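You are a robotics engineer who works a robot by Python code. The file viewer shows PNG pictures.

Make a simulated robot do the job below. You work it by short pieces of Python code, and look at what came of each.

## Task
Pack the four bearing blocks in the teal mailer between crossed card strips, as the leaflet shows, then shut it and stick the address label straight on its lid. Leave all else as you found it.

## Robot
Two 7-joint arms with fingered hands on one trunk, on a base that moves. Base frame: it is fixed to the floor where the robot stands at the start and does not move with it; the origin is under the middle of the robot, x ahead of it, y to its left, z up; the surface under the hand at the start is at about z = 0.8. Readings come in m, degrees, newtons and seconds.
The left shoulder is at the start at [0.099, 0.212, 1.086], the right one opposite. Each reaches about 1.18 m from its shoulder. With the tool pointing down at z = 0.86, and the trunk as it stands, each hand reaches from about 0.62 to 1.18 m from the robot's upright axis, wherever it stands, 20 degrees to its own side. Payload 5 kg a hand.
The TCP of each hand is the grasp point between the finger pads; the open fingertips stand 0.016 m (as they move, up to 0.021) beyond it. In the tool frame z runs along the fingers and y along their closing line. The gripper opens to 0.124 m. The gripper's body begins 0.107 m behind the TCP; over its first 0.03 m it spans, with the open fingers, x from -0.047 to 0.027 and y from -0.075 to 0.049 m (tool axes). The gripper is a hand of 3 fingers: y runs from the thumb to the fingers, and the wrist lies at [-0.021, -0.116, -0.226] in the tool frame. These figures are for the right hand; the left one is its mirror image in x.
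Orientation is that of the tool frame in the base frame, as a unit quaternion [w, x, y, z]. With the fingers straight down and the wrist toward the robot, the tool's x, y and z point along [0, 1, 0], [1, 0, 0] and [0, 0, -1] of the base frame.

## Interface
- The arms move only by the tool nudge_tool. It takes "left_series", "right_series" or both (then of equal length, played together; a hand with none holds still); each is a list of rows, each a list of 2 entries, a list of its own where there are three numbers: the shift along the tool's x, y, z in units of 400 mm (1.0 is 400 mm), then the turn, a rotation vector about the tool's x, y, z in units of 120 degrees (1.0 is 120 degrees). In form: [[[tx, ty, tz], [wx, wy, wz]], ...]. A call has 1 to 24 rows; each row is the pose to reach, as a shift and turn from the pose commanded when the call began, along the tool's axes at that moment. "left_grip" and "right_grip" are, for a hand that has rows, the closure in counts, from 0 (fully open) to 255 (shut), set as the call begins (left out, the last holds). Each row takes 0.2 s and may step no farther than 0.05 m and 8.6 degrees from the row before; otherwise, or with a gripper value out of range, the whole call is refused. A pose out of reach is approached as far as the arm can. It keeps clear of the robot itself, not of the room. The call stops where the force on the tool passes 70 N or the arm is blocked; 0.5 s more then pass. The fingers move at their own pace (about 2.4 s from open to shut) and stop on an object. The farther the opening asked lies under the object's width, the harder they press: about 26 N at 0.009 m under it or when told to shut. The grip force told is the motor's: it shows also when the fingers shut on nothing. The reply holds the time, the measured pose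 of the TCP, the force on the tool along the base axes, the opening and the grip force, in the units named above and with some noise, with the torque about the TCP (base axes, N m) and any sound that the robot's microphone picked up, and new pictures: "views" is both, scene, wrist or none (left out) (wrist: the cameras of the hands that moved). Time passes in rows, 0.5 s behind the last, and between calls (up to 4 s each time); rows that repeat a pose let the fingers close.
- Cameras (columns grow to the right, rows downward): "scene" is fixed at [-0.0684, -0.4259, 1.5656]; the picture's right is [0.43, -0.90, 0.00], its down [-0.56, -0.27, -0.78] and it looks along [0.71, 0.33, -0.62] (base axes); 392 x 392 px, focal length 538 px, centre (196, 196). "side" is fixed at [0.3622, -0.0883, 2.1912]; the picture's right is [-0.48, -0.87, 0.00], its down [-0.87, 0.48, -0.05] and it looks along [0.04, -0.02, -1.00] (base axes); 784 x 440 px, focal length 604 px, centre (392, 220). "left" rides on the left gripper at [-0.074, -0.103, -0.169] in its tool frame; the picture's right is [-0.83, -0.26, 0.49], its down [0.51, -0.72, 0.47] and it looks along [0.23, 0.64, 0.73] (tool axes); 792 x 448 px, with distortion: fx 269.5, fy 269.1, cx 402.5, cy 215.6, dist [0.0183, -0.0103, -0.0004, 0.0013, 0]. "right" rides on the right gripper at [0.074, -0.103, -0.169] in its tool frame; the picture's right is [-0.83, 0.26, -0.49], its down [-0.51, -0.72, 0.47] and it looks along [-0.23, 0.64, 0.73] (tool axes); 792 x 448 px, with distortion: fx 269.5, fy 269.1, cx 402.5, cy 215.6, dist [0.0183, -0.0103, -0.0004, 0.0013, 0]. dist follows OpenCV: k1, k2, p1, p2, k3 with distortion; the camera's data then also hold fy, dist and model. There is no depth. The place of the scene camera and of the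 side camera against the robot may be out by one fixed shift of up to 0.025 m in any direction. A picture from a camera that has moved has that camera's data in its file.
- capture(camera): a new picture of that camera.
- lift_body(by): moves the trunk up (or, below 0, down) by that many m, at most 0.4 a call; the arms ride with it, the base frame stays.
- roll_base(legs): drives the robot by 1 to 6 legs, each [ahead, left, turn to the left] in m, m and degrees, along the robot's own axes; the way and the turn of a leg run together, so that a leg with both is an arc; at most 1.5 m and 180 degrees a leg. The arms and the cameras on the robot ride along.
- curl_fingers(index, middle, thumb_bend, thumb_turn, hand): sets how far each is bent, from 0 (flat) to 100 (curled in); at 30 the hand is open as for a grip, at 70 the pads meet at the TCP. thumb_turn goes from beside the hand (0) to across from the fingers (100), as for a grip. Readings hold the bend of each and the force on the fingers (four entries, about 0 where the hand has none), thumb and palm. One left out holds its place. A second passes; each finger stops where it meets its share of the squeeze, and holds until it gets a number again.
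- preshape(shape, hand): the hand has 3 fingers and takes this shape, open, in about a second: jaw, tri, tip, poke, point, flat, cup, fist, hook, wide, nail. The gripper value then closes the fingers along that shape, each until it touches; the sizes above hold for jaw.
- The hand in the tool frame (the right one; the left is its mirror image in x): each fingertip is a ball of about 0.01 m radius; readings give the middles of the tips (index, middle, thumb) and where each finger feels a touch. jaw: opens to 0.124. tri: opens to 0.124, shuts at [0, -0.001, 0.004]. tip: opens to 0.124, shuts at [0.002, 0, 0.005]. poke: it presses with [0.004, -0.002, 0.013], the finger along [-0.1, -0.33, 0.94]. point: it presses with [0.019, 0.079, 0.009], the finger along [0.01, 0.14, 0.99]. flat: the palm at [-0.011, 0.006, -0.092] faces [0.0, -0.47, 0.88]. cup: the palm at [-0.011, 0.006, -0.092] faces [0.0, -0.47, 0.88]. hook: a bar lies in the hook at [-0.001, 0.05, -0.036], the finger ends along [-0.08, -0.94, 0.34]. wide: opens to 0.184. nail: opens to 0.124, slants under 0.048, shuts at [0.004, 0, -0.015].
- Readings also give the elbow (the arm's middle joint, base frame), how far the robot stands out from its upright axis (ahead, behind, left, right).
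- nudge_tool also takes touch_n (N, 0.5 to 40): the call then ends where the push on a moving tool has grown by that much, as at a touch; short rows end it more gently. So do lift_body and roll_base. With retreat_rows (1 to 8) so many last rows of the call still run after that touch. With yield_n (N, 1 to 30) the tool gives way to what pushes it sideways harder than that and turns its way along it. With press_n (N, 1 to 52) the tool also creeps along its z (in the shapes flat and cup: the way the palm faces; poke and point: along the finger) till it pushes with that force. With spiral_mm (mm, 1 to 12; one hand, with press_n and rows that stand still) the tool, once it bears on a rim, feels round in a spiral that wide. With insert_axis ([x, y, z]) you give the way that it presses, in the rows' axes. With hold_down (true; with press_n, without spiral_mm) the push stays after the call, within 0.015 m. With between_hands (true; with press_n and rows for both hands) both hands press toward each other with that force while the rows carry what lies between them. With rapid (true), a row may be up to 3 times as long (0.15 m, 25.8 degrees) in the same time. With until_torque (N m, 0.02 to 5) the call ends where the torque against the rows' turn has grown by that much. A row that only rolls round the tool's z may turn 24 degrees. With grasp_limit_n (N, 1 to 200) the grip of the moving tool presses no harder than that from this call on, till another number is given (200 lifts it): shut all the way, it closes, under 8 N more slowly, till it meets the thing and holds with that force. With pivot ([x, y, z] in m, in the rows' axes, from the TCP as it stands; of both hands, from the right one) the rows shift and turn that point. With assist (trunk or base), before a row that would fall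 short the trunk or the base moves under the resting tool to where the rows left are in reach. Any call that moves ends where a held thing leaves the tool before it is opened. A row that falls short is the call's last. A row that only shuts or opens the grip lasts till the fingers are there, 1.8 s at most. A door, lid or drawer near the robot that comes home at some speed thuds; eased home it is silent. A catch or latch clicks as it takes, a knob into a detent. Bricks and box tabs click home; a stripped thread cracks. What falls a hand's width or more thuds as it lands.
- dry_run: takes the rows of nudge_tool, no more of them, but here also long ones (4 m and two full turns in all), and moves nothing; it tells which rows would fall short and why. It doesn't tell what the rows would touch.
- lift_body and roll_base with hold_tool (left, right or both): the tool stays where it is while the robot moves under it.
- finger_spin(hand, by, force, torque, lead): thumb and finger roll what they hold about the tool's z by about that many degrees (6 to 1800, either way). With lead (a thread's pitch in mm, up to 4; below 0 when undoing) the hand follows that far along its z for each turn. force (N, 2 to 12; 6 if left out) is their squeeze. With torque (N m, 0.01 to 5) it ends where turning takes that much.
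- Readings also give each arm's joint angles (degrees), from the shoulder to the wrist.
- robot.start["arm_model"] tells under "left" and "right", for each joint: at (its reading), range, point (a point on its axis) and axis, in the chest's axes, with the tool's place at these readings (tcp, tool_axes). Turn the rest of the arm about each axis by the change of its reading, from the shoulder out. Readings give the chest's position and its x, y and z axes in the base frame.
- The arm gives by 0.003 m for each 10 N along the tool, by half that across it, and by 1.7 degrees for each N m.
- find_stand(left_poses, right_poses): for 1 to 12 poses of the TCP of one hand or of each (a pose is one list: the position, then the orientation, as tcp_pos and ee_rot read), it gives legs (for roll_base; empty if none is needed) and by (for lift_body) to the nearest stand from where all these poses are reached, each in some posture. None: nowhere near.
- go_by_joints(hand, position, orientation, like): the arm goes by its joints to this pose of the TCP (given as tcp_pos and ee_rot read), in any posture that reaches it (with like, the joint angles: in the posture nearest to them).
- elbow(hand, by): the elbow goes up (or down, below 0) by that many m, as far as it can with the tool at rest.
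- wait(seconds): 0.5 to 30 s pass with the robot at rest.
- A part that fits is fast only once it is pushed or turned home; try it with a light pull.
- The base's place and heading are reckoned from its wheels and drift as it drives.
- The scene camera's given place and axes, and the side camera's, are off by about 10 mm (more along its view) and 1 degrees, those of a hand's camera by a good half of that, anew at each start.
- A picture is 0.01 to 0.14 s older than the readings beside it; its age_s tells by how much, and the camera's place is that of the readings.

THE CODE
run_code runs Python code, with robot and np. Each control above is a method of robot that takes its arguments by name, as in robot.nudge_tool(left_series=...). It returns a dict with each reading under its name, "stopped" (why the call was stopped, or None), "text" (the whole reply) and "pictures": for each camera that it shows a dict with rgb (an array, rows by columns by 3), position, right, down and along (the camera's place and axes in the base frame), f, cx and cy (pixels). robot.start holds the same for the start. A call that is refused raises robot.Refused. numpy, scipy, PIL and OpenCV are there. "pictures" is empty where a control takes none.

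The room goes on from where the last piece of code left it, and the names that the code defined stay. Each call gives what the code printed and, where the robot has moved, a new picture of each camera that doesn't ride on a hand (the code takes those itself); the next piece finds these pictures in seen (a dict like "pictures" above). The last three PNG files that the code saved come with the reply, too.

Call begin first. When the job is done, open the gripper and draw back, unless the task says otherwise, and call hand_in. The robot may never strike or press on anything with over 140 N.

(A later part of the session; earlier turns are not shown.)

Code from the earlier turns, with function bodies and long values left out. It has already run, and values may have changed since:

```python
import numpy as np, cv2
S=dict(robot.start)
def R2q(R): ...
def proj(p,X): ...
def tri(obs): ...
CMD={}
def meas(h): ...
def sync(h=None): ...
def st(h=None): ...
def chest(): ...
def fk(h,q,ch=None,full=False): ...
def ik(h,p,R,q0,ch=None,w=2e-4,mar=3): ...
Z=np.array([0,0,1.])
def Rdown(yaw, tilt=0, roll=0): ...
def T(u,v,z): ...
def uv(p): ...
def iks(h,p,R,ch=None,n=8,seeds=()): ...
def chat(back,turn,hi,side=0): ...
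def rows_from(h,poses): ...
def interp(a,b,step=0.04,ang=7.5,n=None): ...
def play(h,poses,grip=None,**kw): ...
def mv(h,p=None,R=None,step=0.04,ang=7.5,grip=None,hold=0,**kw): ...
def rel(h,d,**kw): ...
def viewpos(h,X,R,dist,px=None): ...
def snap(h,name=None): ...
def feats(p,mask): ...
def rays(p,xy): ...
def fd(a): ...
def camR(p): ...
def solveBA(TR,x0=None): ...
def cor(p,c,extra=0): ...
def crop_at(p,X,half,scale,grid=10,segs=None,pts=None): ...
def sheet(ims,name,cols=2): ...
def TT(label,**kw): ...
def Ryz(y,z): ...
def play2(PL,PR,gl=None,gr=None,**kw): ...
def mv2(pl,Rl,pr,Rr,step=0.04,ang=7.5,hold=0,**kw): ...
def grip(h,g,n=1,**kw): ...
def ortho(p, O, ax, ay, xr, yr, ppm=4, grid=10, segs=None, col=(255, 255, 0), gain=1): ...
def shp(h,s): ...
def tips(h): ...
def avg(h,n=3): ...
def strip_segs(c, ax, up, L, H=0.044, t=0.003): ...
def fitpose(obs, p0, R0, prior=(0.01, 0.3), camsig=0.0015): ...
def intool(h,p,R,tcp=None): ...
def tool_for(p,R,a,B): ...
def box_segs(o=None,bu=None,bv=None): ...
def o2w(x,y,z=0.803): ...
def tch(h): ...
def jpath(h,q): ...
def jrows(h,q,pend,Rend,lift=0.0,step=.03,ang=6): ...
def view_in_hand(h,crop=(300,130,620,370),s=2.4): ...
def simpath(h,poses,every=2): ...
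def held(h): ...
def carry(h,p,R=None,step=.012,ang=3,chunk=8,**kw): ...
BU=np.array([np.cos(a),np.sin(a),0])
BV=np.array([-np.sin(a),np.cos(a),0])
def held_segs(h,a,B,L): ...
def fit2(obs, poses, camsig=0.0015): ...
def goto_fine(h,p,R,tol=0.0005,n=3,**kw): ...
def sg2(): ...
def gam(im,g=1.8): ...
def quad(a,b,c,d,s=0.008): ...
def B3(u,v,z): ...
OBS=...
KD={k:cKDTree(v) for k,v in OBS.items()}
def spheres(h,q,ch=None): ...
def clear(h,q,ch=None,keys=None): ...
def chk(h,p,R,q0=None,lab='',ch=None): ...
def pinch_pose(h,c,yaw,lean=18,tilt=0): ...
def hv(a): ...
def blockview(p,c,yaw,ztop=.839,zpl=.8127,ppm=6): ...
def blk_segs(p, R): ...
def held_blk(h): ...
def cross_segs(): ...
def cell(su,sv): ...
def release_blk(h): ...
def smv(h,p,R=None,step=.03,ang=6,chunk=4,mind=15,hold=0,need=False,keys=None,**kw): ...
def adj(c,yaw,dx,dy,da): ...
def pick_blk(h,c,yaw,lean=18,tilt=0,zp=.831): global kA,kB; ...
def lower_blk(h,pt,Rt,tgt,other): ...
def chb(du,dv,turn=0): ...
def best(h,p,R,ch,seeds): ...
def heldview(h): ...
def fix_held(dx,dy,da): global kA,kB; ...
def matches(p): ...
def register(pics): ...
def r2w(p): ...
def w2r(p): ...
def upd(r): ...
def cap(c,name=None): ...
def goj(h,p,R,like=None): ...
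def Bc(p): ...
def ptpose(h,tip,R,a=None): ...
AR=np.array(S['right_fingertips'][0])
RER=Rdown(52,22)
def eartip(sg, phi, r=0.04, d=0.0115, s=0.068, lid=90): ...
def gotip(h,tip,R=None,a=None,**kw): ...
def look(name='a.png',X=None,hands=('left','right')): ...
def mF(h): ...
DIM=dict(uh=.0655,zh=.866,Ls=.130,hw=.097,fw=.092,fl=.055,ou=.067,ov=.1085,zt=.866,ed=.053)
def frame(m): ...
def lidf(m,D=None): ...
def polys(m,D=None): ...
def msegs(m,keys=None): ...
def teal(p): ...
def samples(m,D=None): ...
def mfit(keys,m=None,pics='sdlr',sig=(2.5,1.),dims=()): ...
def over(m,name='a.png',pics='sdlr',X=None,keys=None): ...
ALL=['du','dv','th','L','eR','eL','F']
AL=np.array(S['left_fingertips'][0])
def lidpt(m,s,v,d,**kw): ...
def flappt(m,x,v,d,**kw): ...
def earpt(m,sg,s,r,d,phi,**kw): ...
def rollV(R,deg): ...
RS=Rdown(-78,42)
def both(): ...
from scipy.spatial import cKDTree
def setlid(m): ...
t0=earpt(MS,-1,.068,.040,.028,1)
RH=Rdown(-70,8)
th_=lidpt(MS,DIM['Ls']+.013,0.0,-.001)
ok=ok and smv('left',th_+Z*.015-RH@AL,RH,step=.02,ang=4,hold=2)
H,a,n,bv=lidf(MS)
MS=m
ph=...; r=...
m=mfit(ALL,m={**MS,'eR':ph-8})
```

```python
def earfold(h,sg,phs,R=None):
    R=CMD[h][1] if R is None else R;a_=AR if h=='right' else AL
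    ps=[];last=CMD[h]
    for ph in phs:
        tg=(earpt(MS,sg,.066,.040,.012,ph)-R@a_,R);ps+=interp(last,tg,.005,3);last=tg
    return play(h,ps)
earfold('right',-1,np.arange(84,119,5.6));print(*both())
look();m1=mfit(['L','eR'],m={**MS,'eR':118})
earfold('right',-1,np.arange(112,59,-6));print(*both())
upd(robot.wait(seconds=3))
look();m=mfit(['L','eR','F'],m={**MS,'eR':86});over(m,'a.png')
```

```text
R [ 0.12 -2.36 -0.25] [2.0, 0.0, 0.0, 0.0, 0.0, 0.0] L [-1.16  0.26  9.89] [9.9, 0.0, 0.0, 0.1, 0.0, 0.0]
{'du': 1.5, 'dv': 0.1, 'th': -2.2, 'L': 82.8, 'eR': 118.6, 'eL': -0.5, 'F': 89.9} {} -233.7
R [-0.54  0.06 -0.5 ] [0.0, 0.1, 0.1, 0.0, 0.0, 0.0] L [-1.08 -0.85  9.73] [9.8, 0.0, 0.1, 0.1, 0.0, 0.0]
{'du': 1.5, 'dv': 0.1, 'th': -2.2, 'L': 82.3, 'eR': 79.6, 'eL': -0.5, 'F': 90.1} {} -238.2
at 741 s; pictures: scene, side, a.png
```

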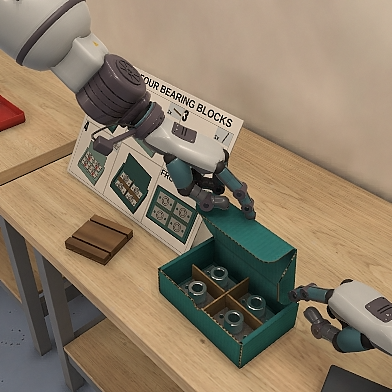

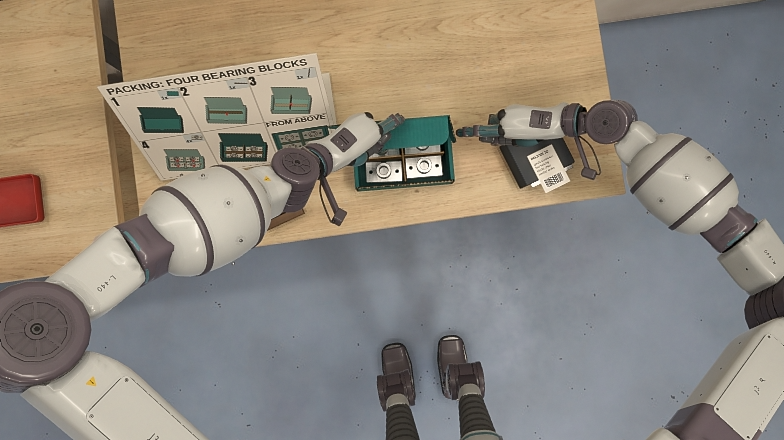

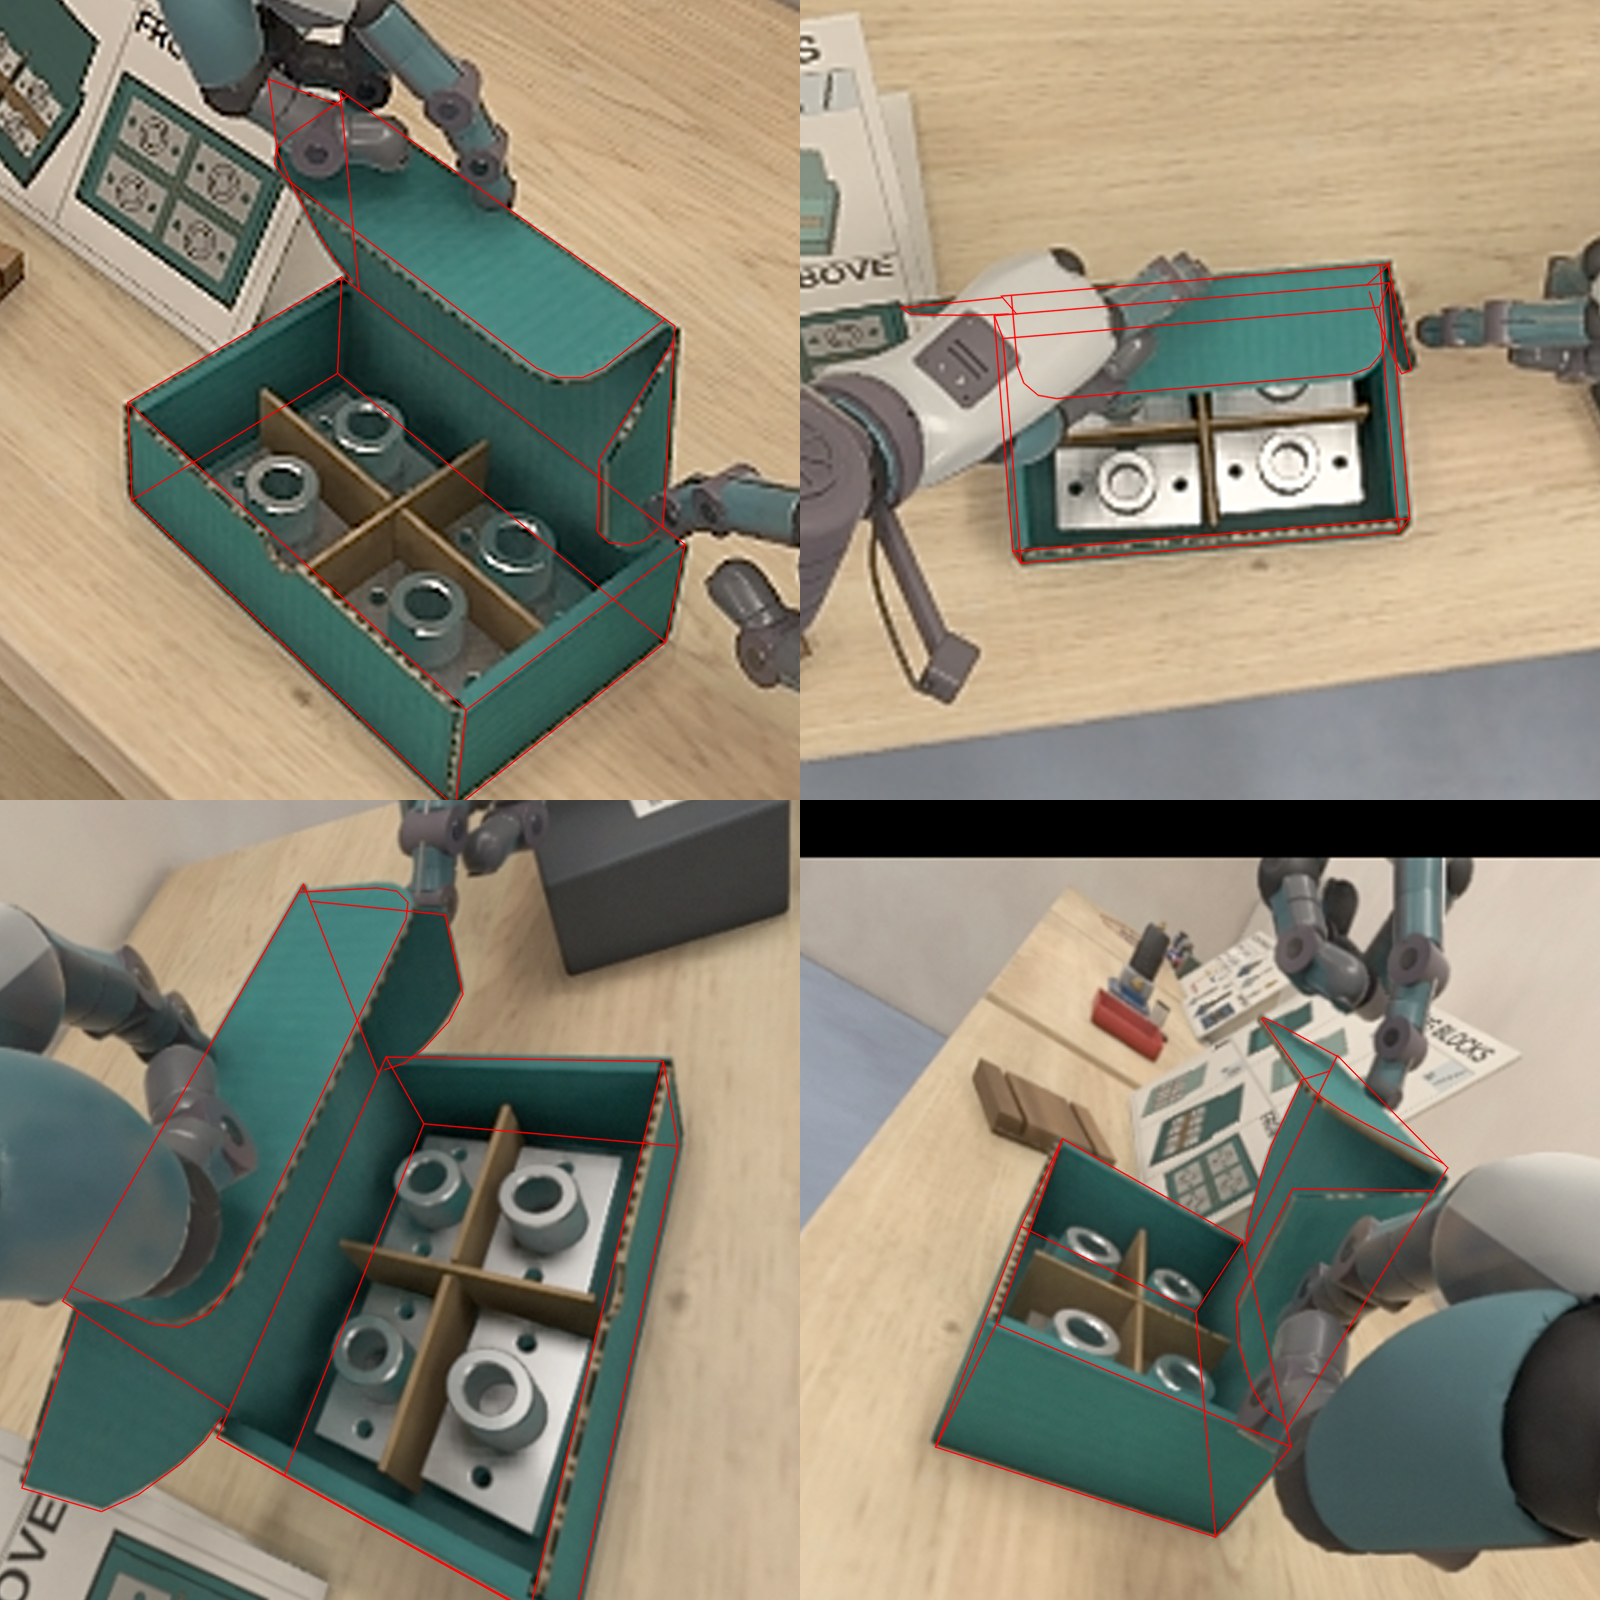

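```python
earfold('right',-1,np.linspace(70,127,11));print(*both())
upd(robot.wait(seconds=1))
earfold('right',-1,np.arange(120,59,-6))
gotip('right',earpt(MS,-1,.066,.040,.04,70),step=.01)
upd(robot.wait(seconds=3))
look();m=mfit(['L','eR','F'],m={**MS,'eR':88});over(m,'a.png')
```

```text
R [-0.88 -1.95 -0.64] [2.2, 0.0, 0.0, 0.0, 0.1, 0.0] L [-0.84  0.4  10.13] [10.3, 0.0, 0.1, 0.1, 0.0, 0.0]
{'du': 1.5, 'dv': 0.1, 'th': -2.2, 'L': 82.8, 'eR': 87.2, 'eL': -0.5, 'F': 92.1} {} -238.9
at 753 s; pictures: scene, side, a.png
```

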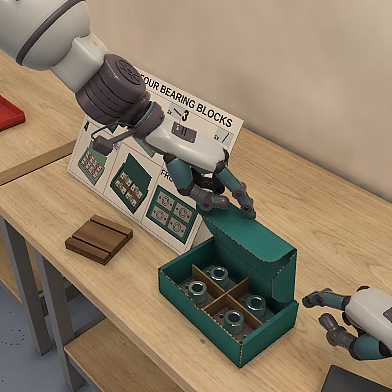

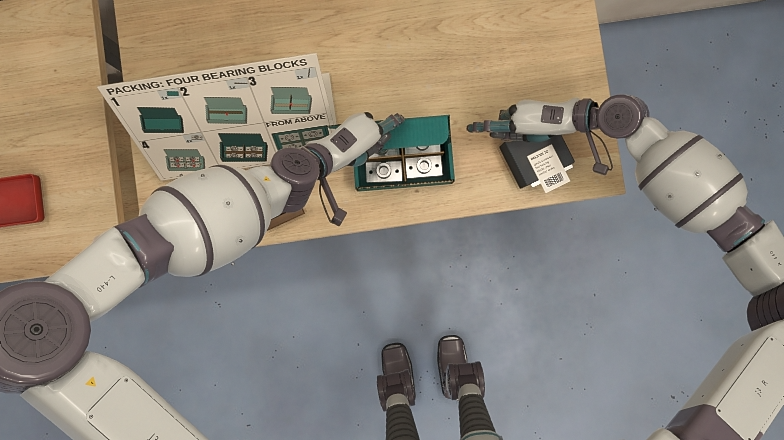

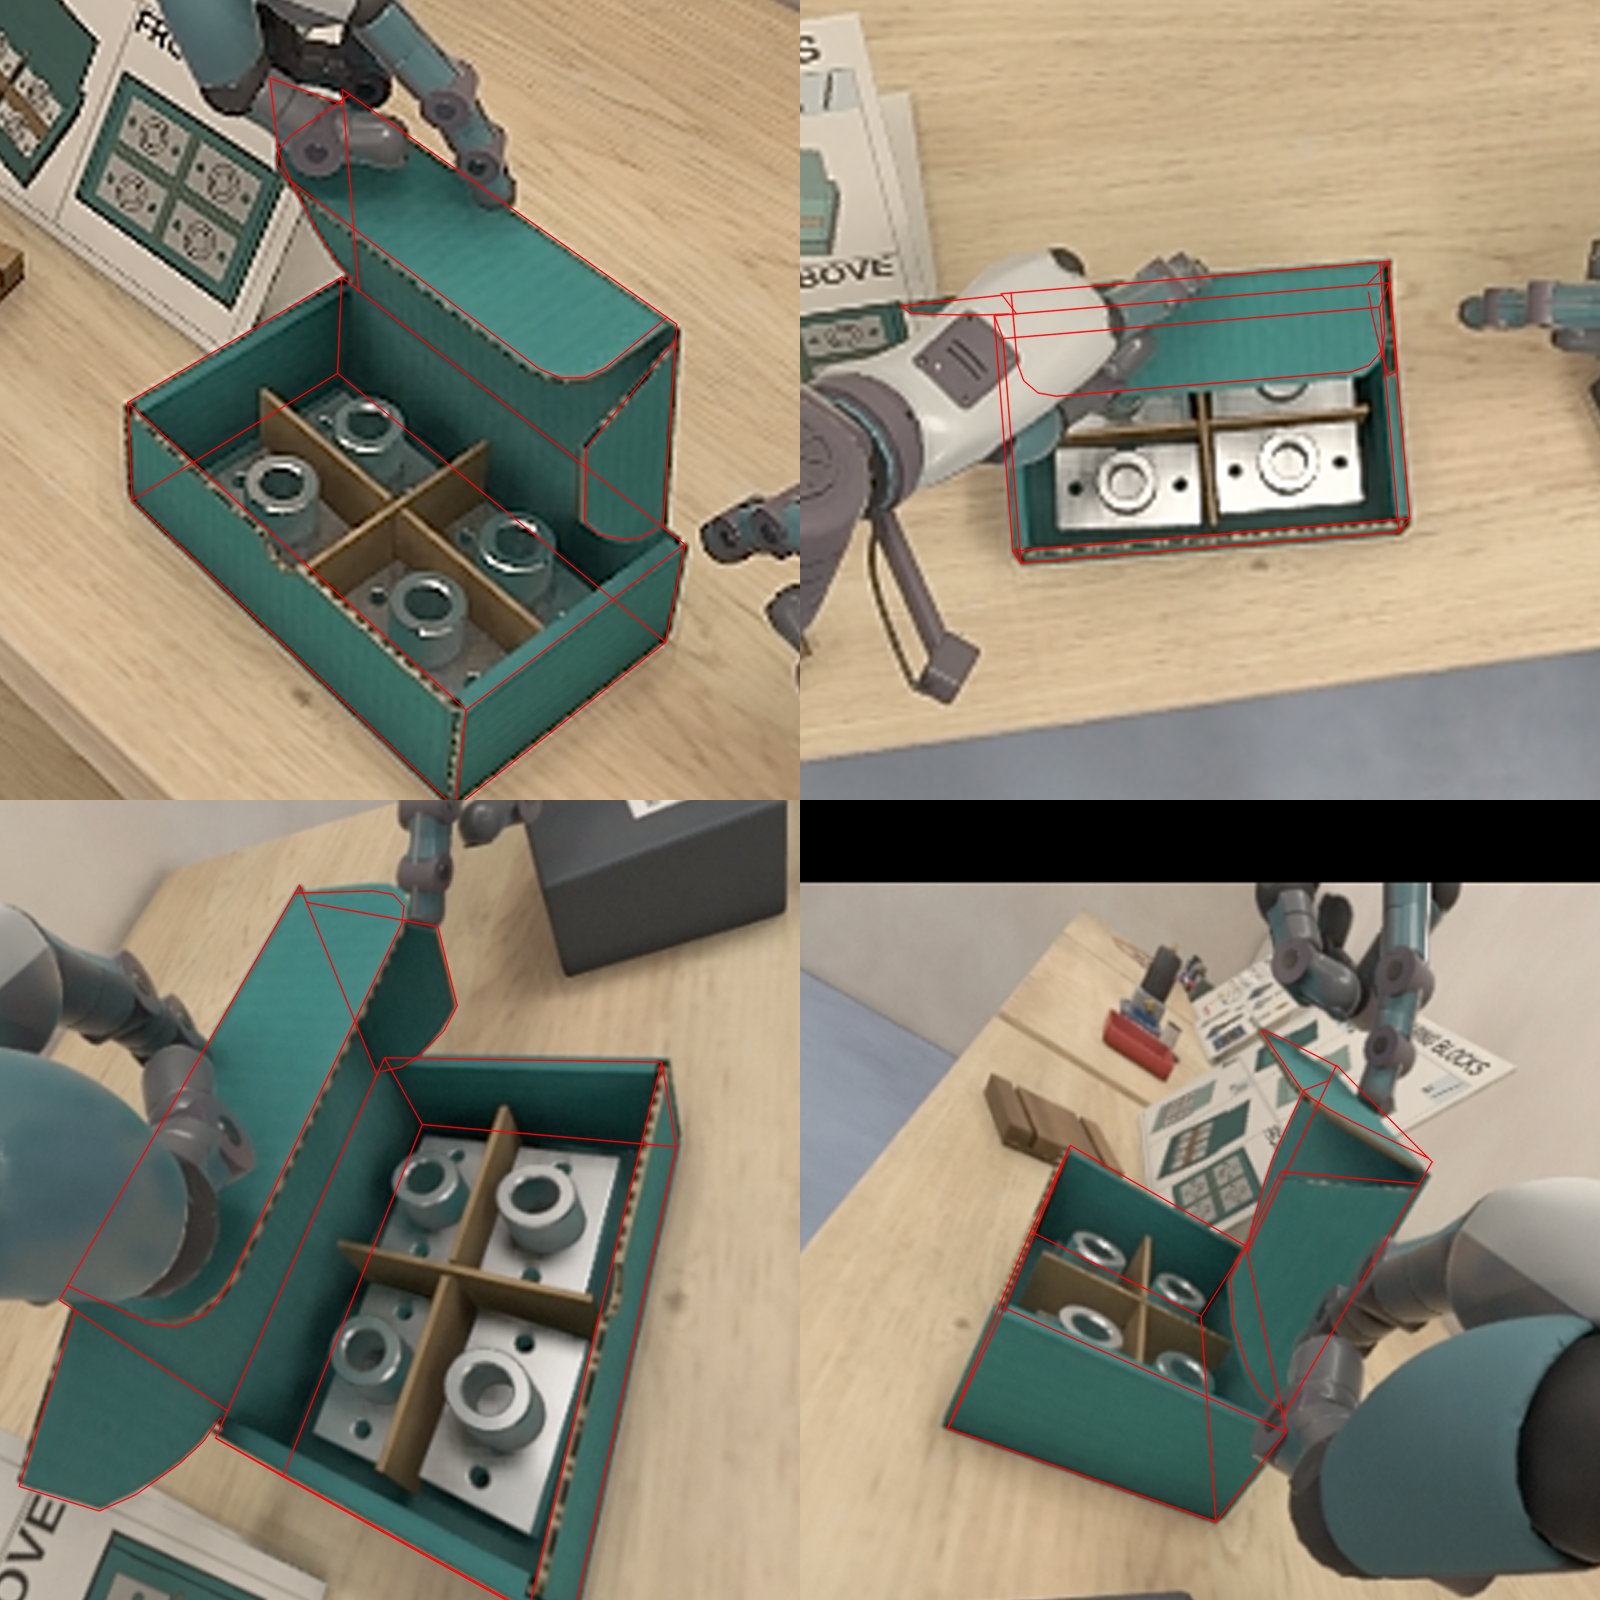

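```python
MS={**m,'F':90.5,'L':82.4};setlid(MS)
rel('left',Z*.006,step=.002);rel('left',Z*.02,step=.01)
PTS=[('itip',(.019,.08,0),.010),('idip',(.019,.077,-.02),.011),('ipip',(.017,.068,-.048),.013),('imcp',(.013,.045,-.095),.014),('mpip',(-.014,.038,-.042),.014),('mdip',(-.014,.008,-.04),.013),('mmcp',(-.016,.04,-.095),.016),('edge',(-.022,0,-.12),.017),('ttip',(.0235,.039,-.032),.010),('tip',(.022,.012,-.028),.013),('tmcp',(.018,-.025,-.055),.018)]
def fclear(h,p,R,keys=('lid','leaf','disp')):
    sx=np.array([1 if h=='right' else -1,1,1]);C=np.array([p+R@(np.array(c)*sx) for _,c,_ in PTS]);r=np.array([x for *_,x in PTS]);o={}
    for k in keys:
        d=KD[k].query(C)[0]-r;i=d.argmin();o[k]=(round(d[i]*1000),PTS[i][0])
    return o
for yaw in(-95,-85,-75):
  for ti in(15,25):
    R=Rdown(yaw,ti);t=earpt(MS,1,.09,.040,.022,0);print(yaw,ti,fclear('left',t-R@AL,R));chk('left',t-R@AL,R)
lf=OBS['leaf'];b=np.array([Bc(x) for x in lf]);print(b.min(0),b.max(0))
for z in(.93,.96,1.0):
    k=abs(b[:,2]-z)<.005;print(z,b[k].min(0),b[k].max(0))
```

```text
-95 15 {'lid': (11, 'idip'), 'leaf': (15, 'mpip'), 'disp': (367, 'itip')}
 left e 0.0000 [ 117.   41. -144.   83.   11.   35.   69.] el [0.32 0.52 1.41] wr [0.64 0.39 1.13] {'lid': (29, 'pip'), 'leaf': (12, 'pip')}
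-95 25 {'lid': (10, 'idip'), 'leaf': (11, 'mdip'), 'disp': (367, 'itip')}
 left e 0.0000 [ 109.   45. -137.   80.   18.   40.   59.] el [0.31 0.53 1.36] wr [0.63 0.41 1.08] {'lid': (29, 'pip'), 'leaf': (10, 'pip')}
-85 15 {'lid': (10, 'idip'), 'leaf': (21, 'itip'), 'disp': (367, 'itip')}
 left e 0.0000 [ 119.   45. -144.   91.   15.   23.   70.] el [0.3  0.54 1.42] wr [0.59 0.38 1.13] {'lid': (25, 'pip'), 'leaf': (19, 'pip')}
-85 25 {'lid': (8, 'idip'), 'leaf': (21, 'itip'), 'disp': (367, 'itip')}
 left e 0.0000 [ 108.   51. -133.   89.   20.   27.   58.] el [0.28 0.57 1.35] wr [0.58 0.4  1.08] {'lid': (25, 'pip'), 'leaf': (17, 'pip')}
-75 15 {'lid': (9, 'idip'), 'leaf': (21, 'itip'), 'disp': (367, 'itip')}
 left e 0.0000 [ 118.   49. -141.   99.   16.    9.   72.] el [0.28 0.56 1.41] wr [0.55 0.36 1.13] {'lid': (21, 'pip'), 'leaf': (26, 'pip')}
-75 25 {'lid': (6, 'idip'), 'leaf': (21, 'itip'), 'disp': (367, 'itip')}
 left e 0.0000 [ 103.   57. -123.   97.   19.   12.   59.] el [0.24 0.6  1.33] wr [0.54 0.38 1.08] {'lid': (20, 'pip'), 'leaf': (25, 'pip')}
[0.0191 0.141  0.8   ] [0.1795 0.5629 1.068 ]
0.93 [0.0912 0.1418 0.9306] [0.1011 0.5627 0.9306]
0.96 [0.1064 0.1419 0.9581] [0.1207 0.5627 0.9649]
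1.0 [0.1292 0.1422 0.9993] [0.1403 0.5626 0.9993]
at 755 s; pictures: scene, side
```

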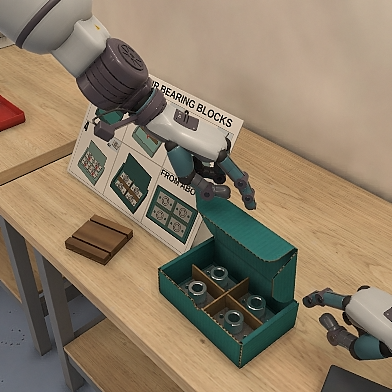

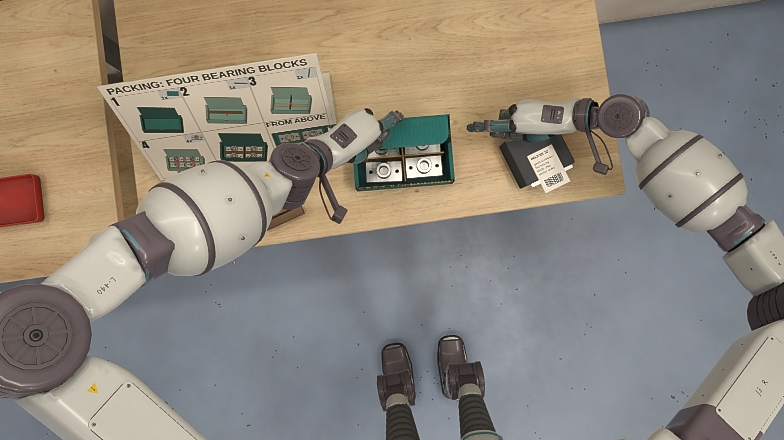

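```python
REL=Rdown(-83,22);t0=earpt(MS,1,.088,.040,.021,0)
def pathclear(h,p,R,n=8):
    w={}
    for pp,RR in interp(CMD[h],(p,R),n=n):
        for k,v in fclear(h,pp,RR).items(): w[k]=min(w.get(k,(999,)),v)
    return w
def stip(h,t,R=None,mind=5,**kw):
    R=CMD[h][1] if R is None else R;p=np.array(t)-R@(AR if h=='right' else AL);w=pathclear(h,p,R,12);print(h,w)
    if min(v[0] for v in w.values())<mind: print('refused');return False
    return smv(h,p,R,mind=max(mind,8),**kw)
ok=stip('left',np.r_[t0[:2],1.035],REL,step=.02,ang=3)
ok=ok and stip('left',t0,REL,step=.012,hold=2)
print(Bc(tips('left')[0]),Bc(t0),mF('left'))
RHR=Rdown(45,8);th_=lidpt(MS,DIM['Ls']+.013,0.0,-.001)
ok=ok and stip('right',B3(.03,-.17,1.04),RER,step=.025)
ok=ok and stip('right',th_+Z*.012,RHR,step=.025,hold=2)
print(Bc(tips('right')[0]),Bc(th_))
look();m=mfit(ALL);over(m,'a.png')
```

```text
left {'lid': (16, 'itip'), 'leaf': (59, 'itip'), 'disp': (271, 'itip')}
smv ok, worst (38, 'pip', 'lid') q [ 120.   53. -137.   96.    8.   22.   76.] el [0.26 0.58 1.42]
left {'lid': (7, 'idip'), 'leaf': (21, 'itip'), 'disp': (366, 'itip')}
smv ok, worst (19, 'pip', 'leaf') q [ 107.   53. -128.   91.    6.   22.   71.] el [0.26 0.58 1.35]
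[0.0803 0.138  0.9549] [0.0813 0.1342 0.9557] [ 0.52 -0.09 -0.14]
right {'lid': (42, 'itip'), 'leaf': (290, 'itip'), 'disp': (48, 'tip')}
smv ok, worst (80, 'pip', 'lid') q [ 70.  64. -67.  96. 127. -46. -66.] el [ 0.18 -0.62  1.23]
right {'lid': (14, 'itip'), 'leaf': (161, 'itip'), 'disp': (151, 'tip')}
smv ok, worst (38, 'pip', 'lid') q [ 86.  50. -84. 104.  90. -42. -18.] el [ 0.29 -0.55  1.26]
[ 0.0464 -0.0037  1.0222] [ 0.0467 -0.0016  1.0095]
{'du': 2.0, 'dv': -0.6, 'th': -2.2, 'L': 82.5, 'eR': 85.3, 'eL': -0.9, 'F': 88.6} {} -261.9
at 766 s; pictures: scene, side, a.png
```

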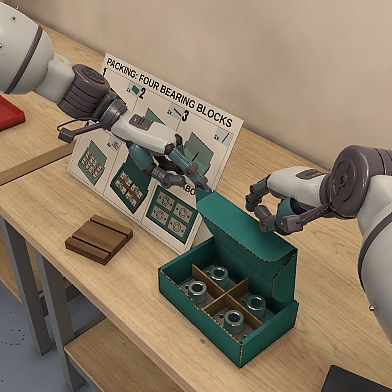

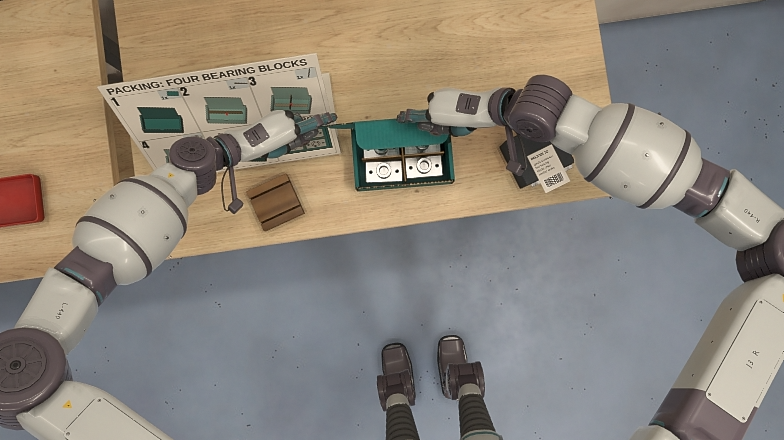

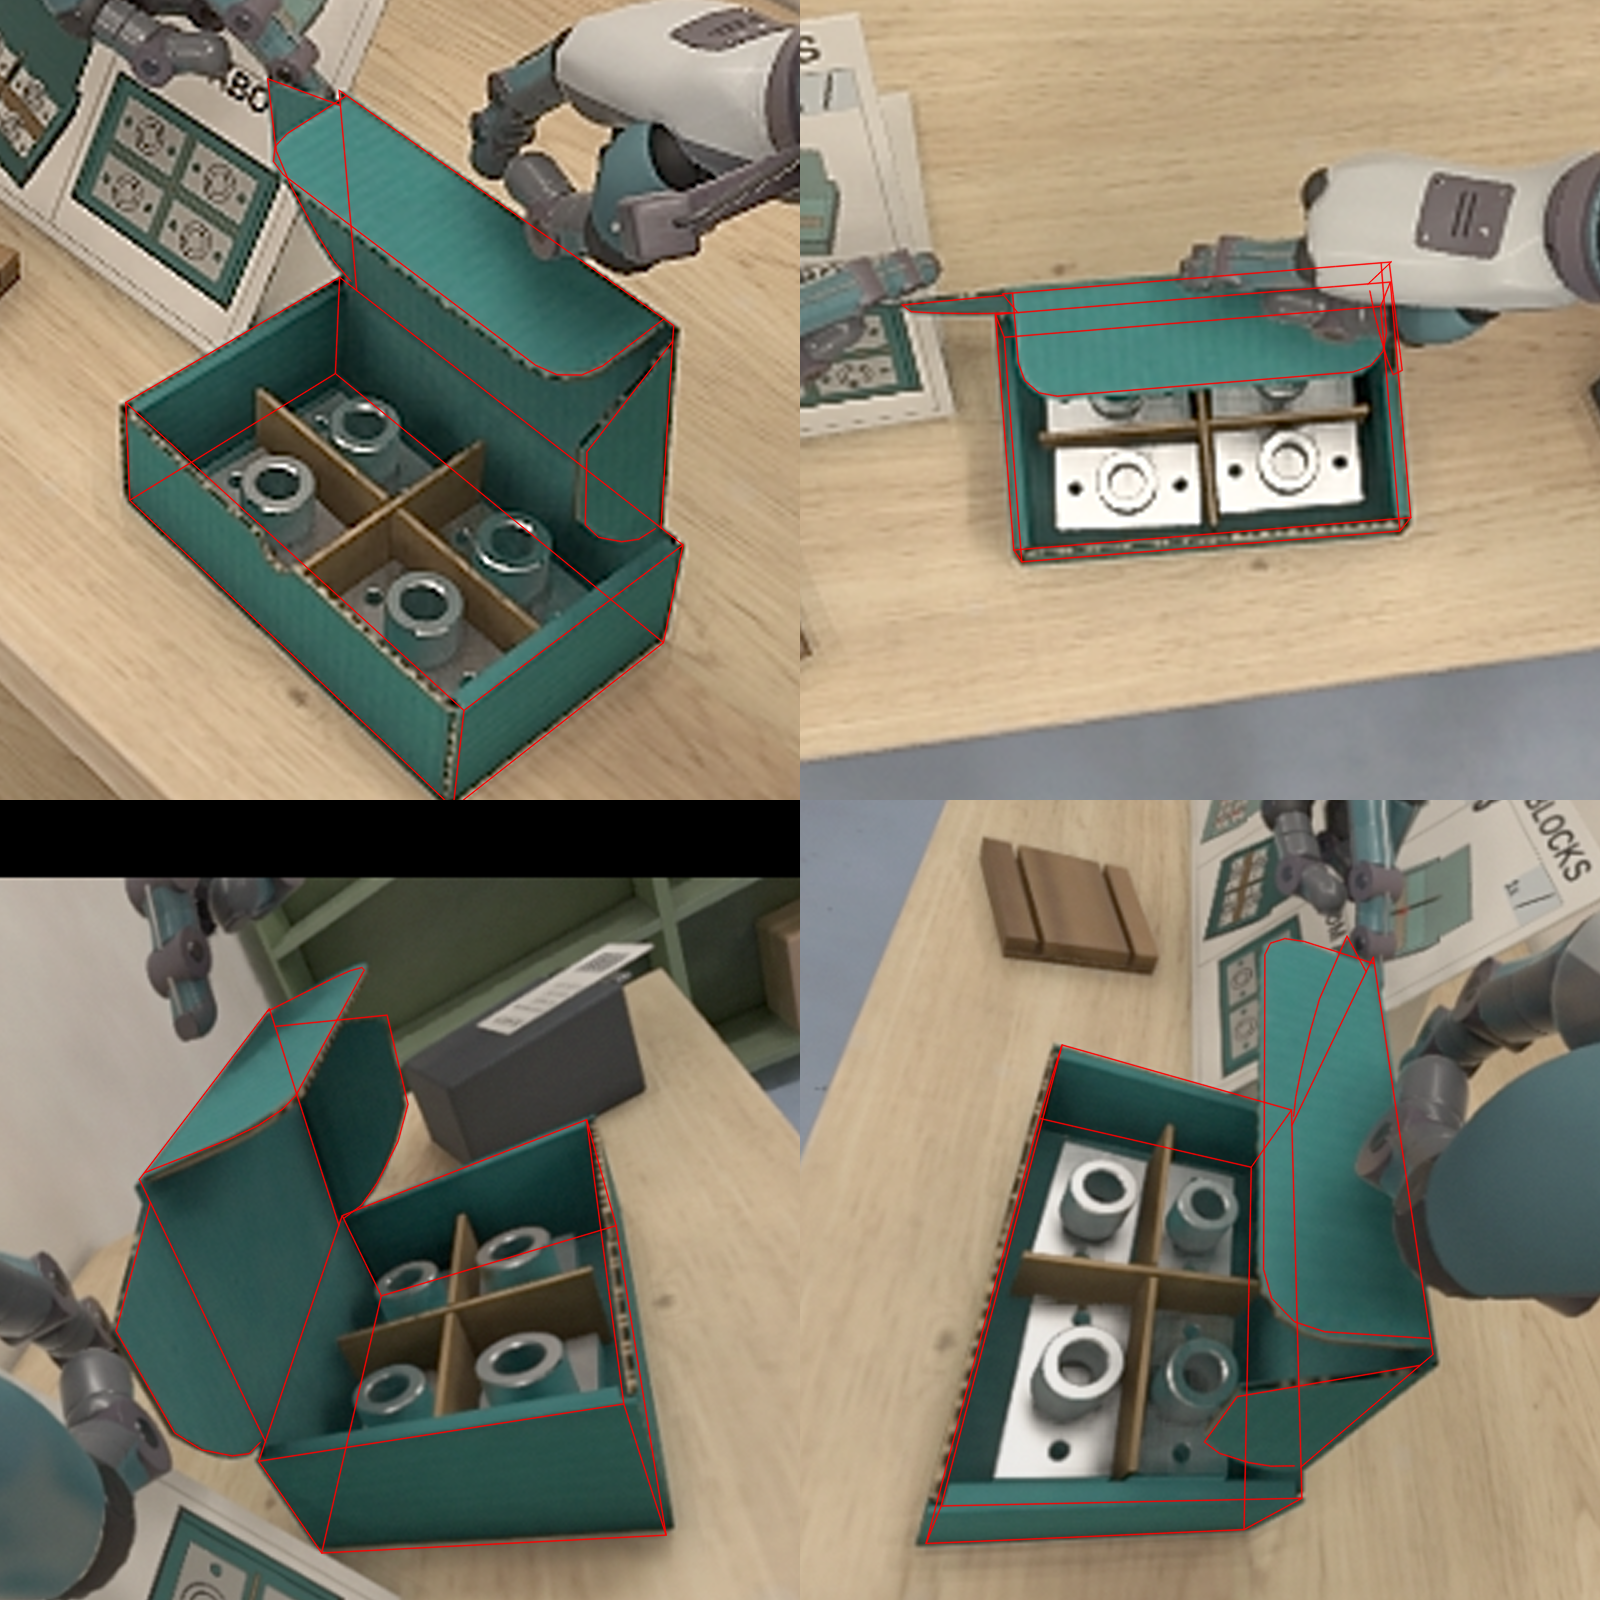

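```python
H,a,n,bv=lidf(MS)
r=rel('right',-a*.02,step=.002,touch_n=3);print(r['stopped'],Bc(tips('right')[0]),*both())
for i in range(7):
    f=S['right_finger forces'][0]
    if f>8.8:break
    rel('right',-a*(.0025 if f<6 else .0013));print(Bc(tips('right')[0]),*both())
look();m=mfit(ALL);over(m,'a.png')
```

```text
None [ 0.0498 -0.003   1.0037] R [-0.43 -0.3   2.09] [2.3, 0.1, 0.0, 0.0, 0.0, 0.0] L [-0.01 -0.31 -0.03] [0.1, 0.1, 0.0, 0.0, 0.1, 0.0]
[ 0.0498 -0.0024  1.0026] R [-0.24 -1.06  4.46] [4.0, 0.0, 0.0, 0.1, 0.0, 0.0] L [-0.08 -0.2  -0.11] [0.0, 0.0, 0.1, 0.1, 0.0, 0.1]
[ 0.0484 -0.0025  1.0009] R [-0.6  -2.29  7.51] [7.4, 0.0, 0.0, 0.0, 0.1, 0.0] L [ 0.12 -0.12  0.16] [0.0, 0.0, 0.0, 0.0, 0.0, 0.0]
[ 0.0484 -0.003   1.0009] R [-1.24 -2.13  8.48] [8.3, 0.0, 0.1, 0.0, 0.0, 0.0] L [-0.24 -0.11  0.23] [0.1, 0.0, 0.0, 0.0, 0.0, 0.0]
[ 0.0485 -0.0005  1.0009] R [-1.24 -1.03  9.3 ] [9.6, 0.1, 0.0, 0.1, 0.1, 0.0] L [0.1  0.15 0.12] [0.0, 0.1, 0.1, 0.0, 0.0, 0.0]
{'du': 3.3, 'dv': -0.4, 'th': -2.4, 'L': 82.0, 'eR': 87.9, 'eL': 0.2, 'F': 89.4} {} -242.4
at 773 s; pictures: scene, side, a.png
```

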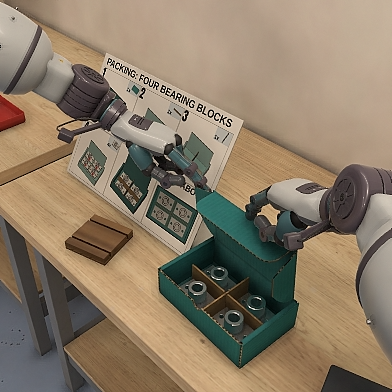

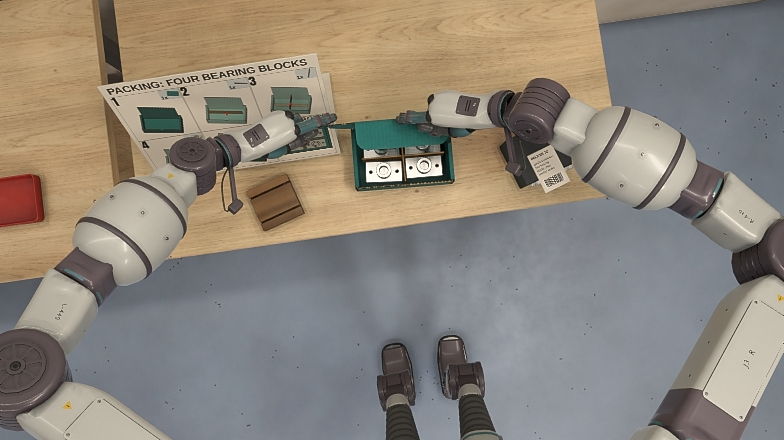

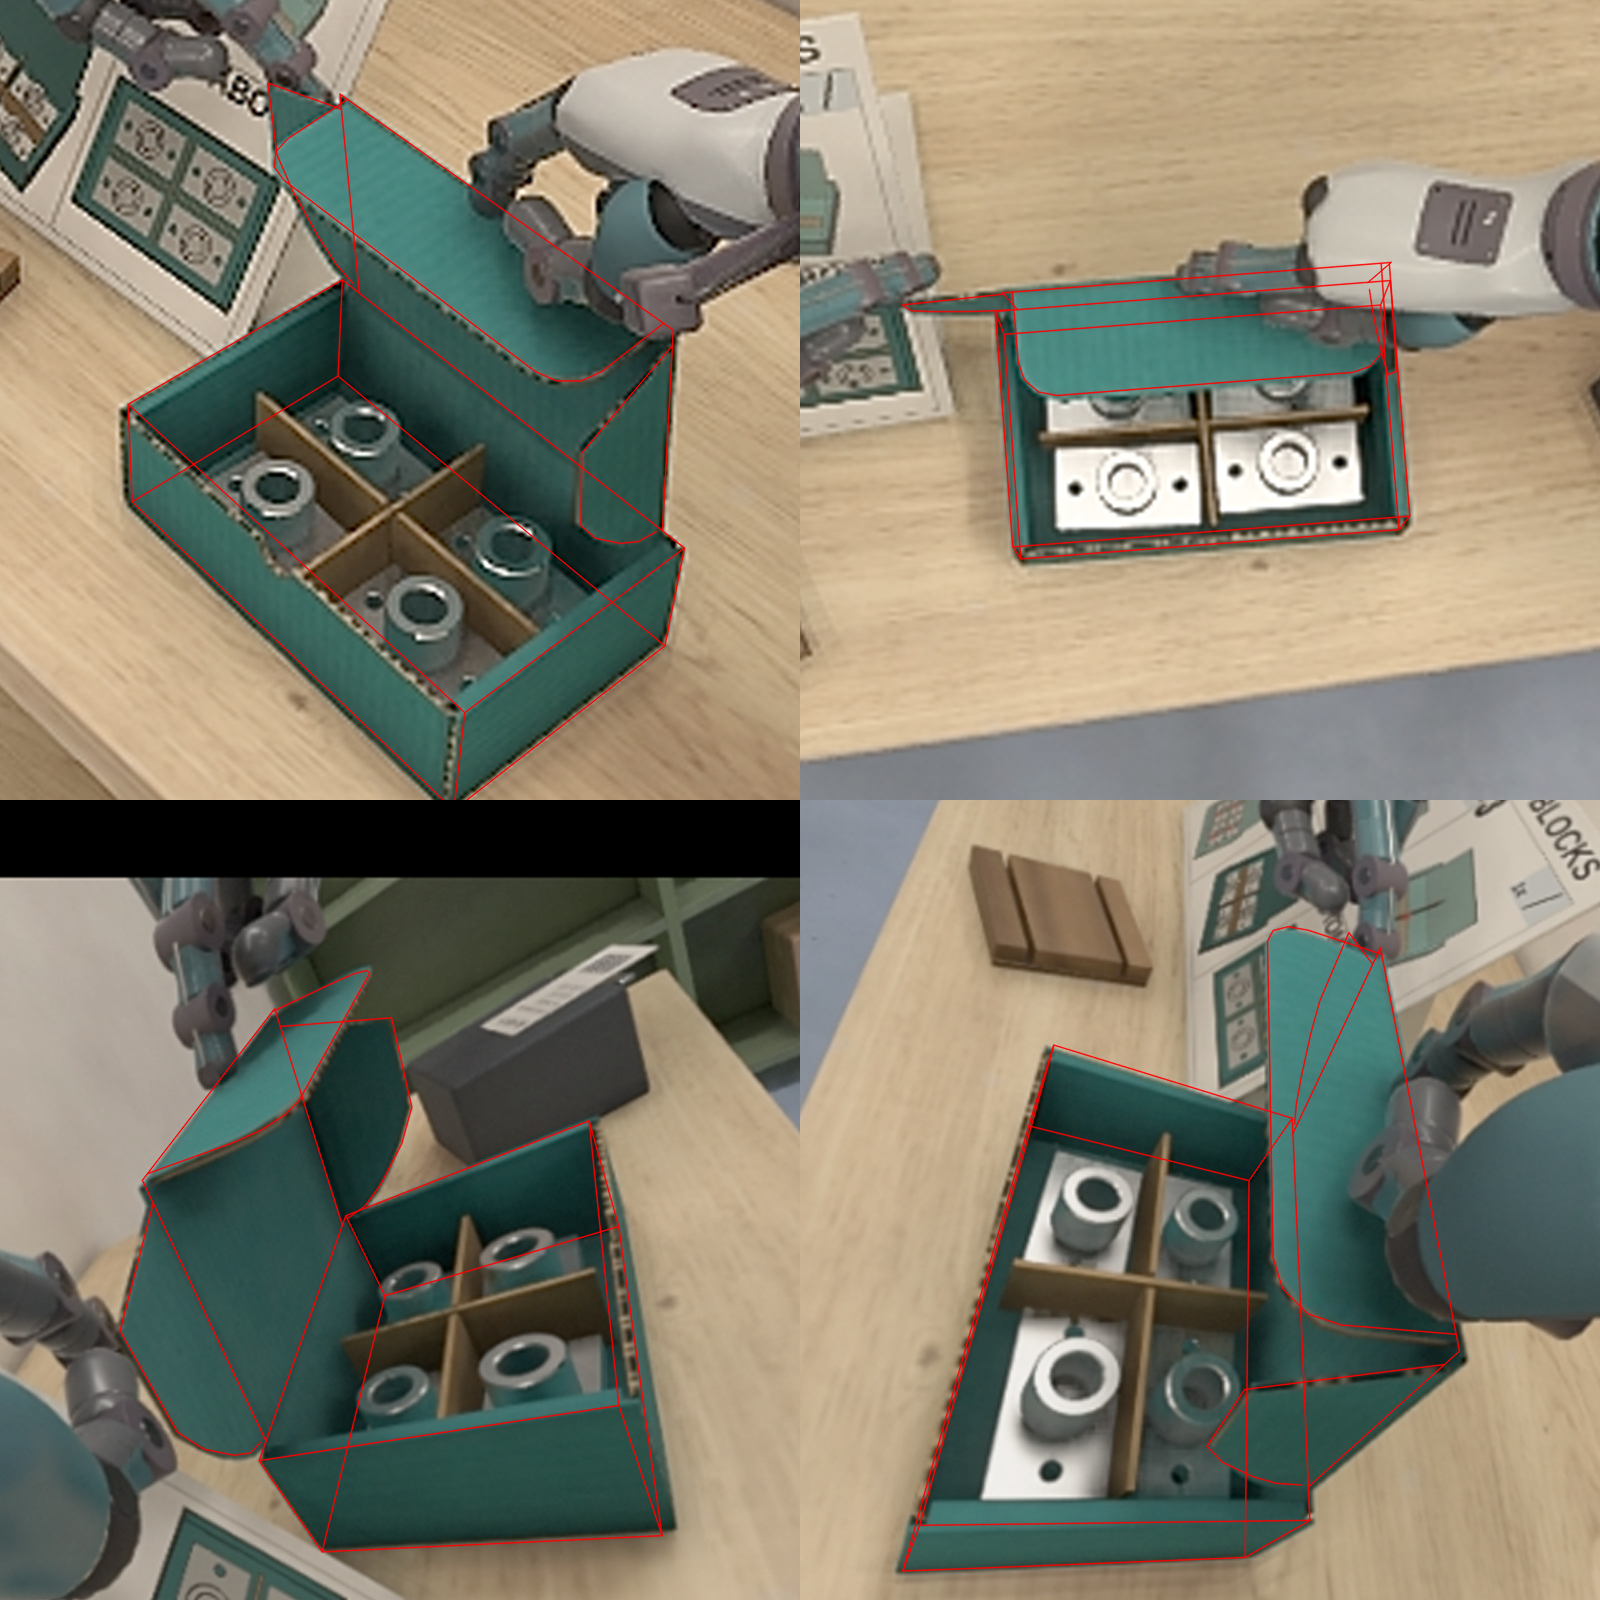

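```python
for ph,s in ((0,.088),(15,.086),(30,.083),(42,.079),(54,.075),(66,.071),(78,.068),(92,.066),(106,.066),(120,.066)):
    r=gotip('left',earpt(MS,1,s,.039,.012,ph),step=.005)
    print(ph,*both())
    if r['stopped'] or np.linalg.norm(mF('left'))>6 or S['right_finger forces'][0]<4:break
look();m=mfit(['L','eL','F'],m={**MS,'eL':ph});over(m,'a.png')
```

```text
0 R [-1.42 -0.84 10.59] [9.6, 0.0, 0.0, 0.0, 0.0, 0.0] L [0.88 0.28 0.63] [0.6, 0.0, 0.1, 0.1, 0.1, 0.1]
15 R [-3.   -1.24  8.94] [9.7, 0.0, 0.0, 0.1, 0.0, 0.1] L [1.13 0.52 0.11] [1.4, 0.0, 0.0, 0.0, 0.0, 0.0]
30 R [-3.32 -0.23  9.02] [9.1, 0.1, 0.1, 0.0, 0.0, 0.0] L [ 2.15 -0.25  1.05] [2.3, 0.0, 0.1, 0.0, 0.0, 0.0]
42 R [-2.81 -1.47  9.22] [9.5, 0.0, 0.1, 0.0, 0.1, 0.0] L [2.14 1.6  1.75] [2.5, 0.0, 0.0, 0.0, 0.1, 0.1]
54 R [-3.12 -0.91  9.34] [9.6, 0.0, 0.1, 0.1, 0.0, 0.0] L [2.06 1.6  0.52] [2.6, 0.1, 0.0, 0.1, 0.0, 0.1]
66 R [-2.68 -0.33  8.94] [9.5, 0.1, 0.0, 0.0, 0.0, 0.0] L [1.43 2.1  0.92] [2.4, 0.0, 0.0, 0.1, 0.0, 0.0]
78 R [-2.17 -1.91  9.62] [9.4, 0.0, 0.0, 0.0, 0.0, 0.0] L [0.76 1.96 0.48] [1.7, 0.1, 0.0, 0.0, 0.0, 0.0]
92 R [-1.44 -0.72  8.79] [9.1, 0.1, 0.1, 0.0, 0.1, 0.0] L [-0.07  2.12  0.54] [1.9, 0.0, 0.0, 0.0, 0.0, 0.1]
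106 R [-1.37 -0.2   8.92] [9.1, 0.0, 0.0, 0.1, 0.1, 0.1] L [-0.17  1.64  0.24] [1.4, 0.0, 0.0, 0.1, 0.1, 0.0]
120 R [-1.25 -0.02  9.49] [9.2, 0.0, 0.1, 0.1, 0.0, 0.0] L [ 0.09  1.77 -0.07] [1.2, 0.1, 0.0, 0.1, 0.0, 0.0]
{'du': 1.5, 'dv': 0.1, 'th': -2.2, 'L': 82.8, 'eR': 87.2, 'eL': 117.0, 'F': 90.9} {} -213.0
at 789 s; pictures: scene, side, a.png
```

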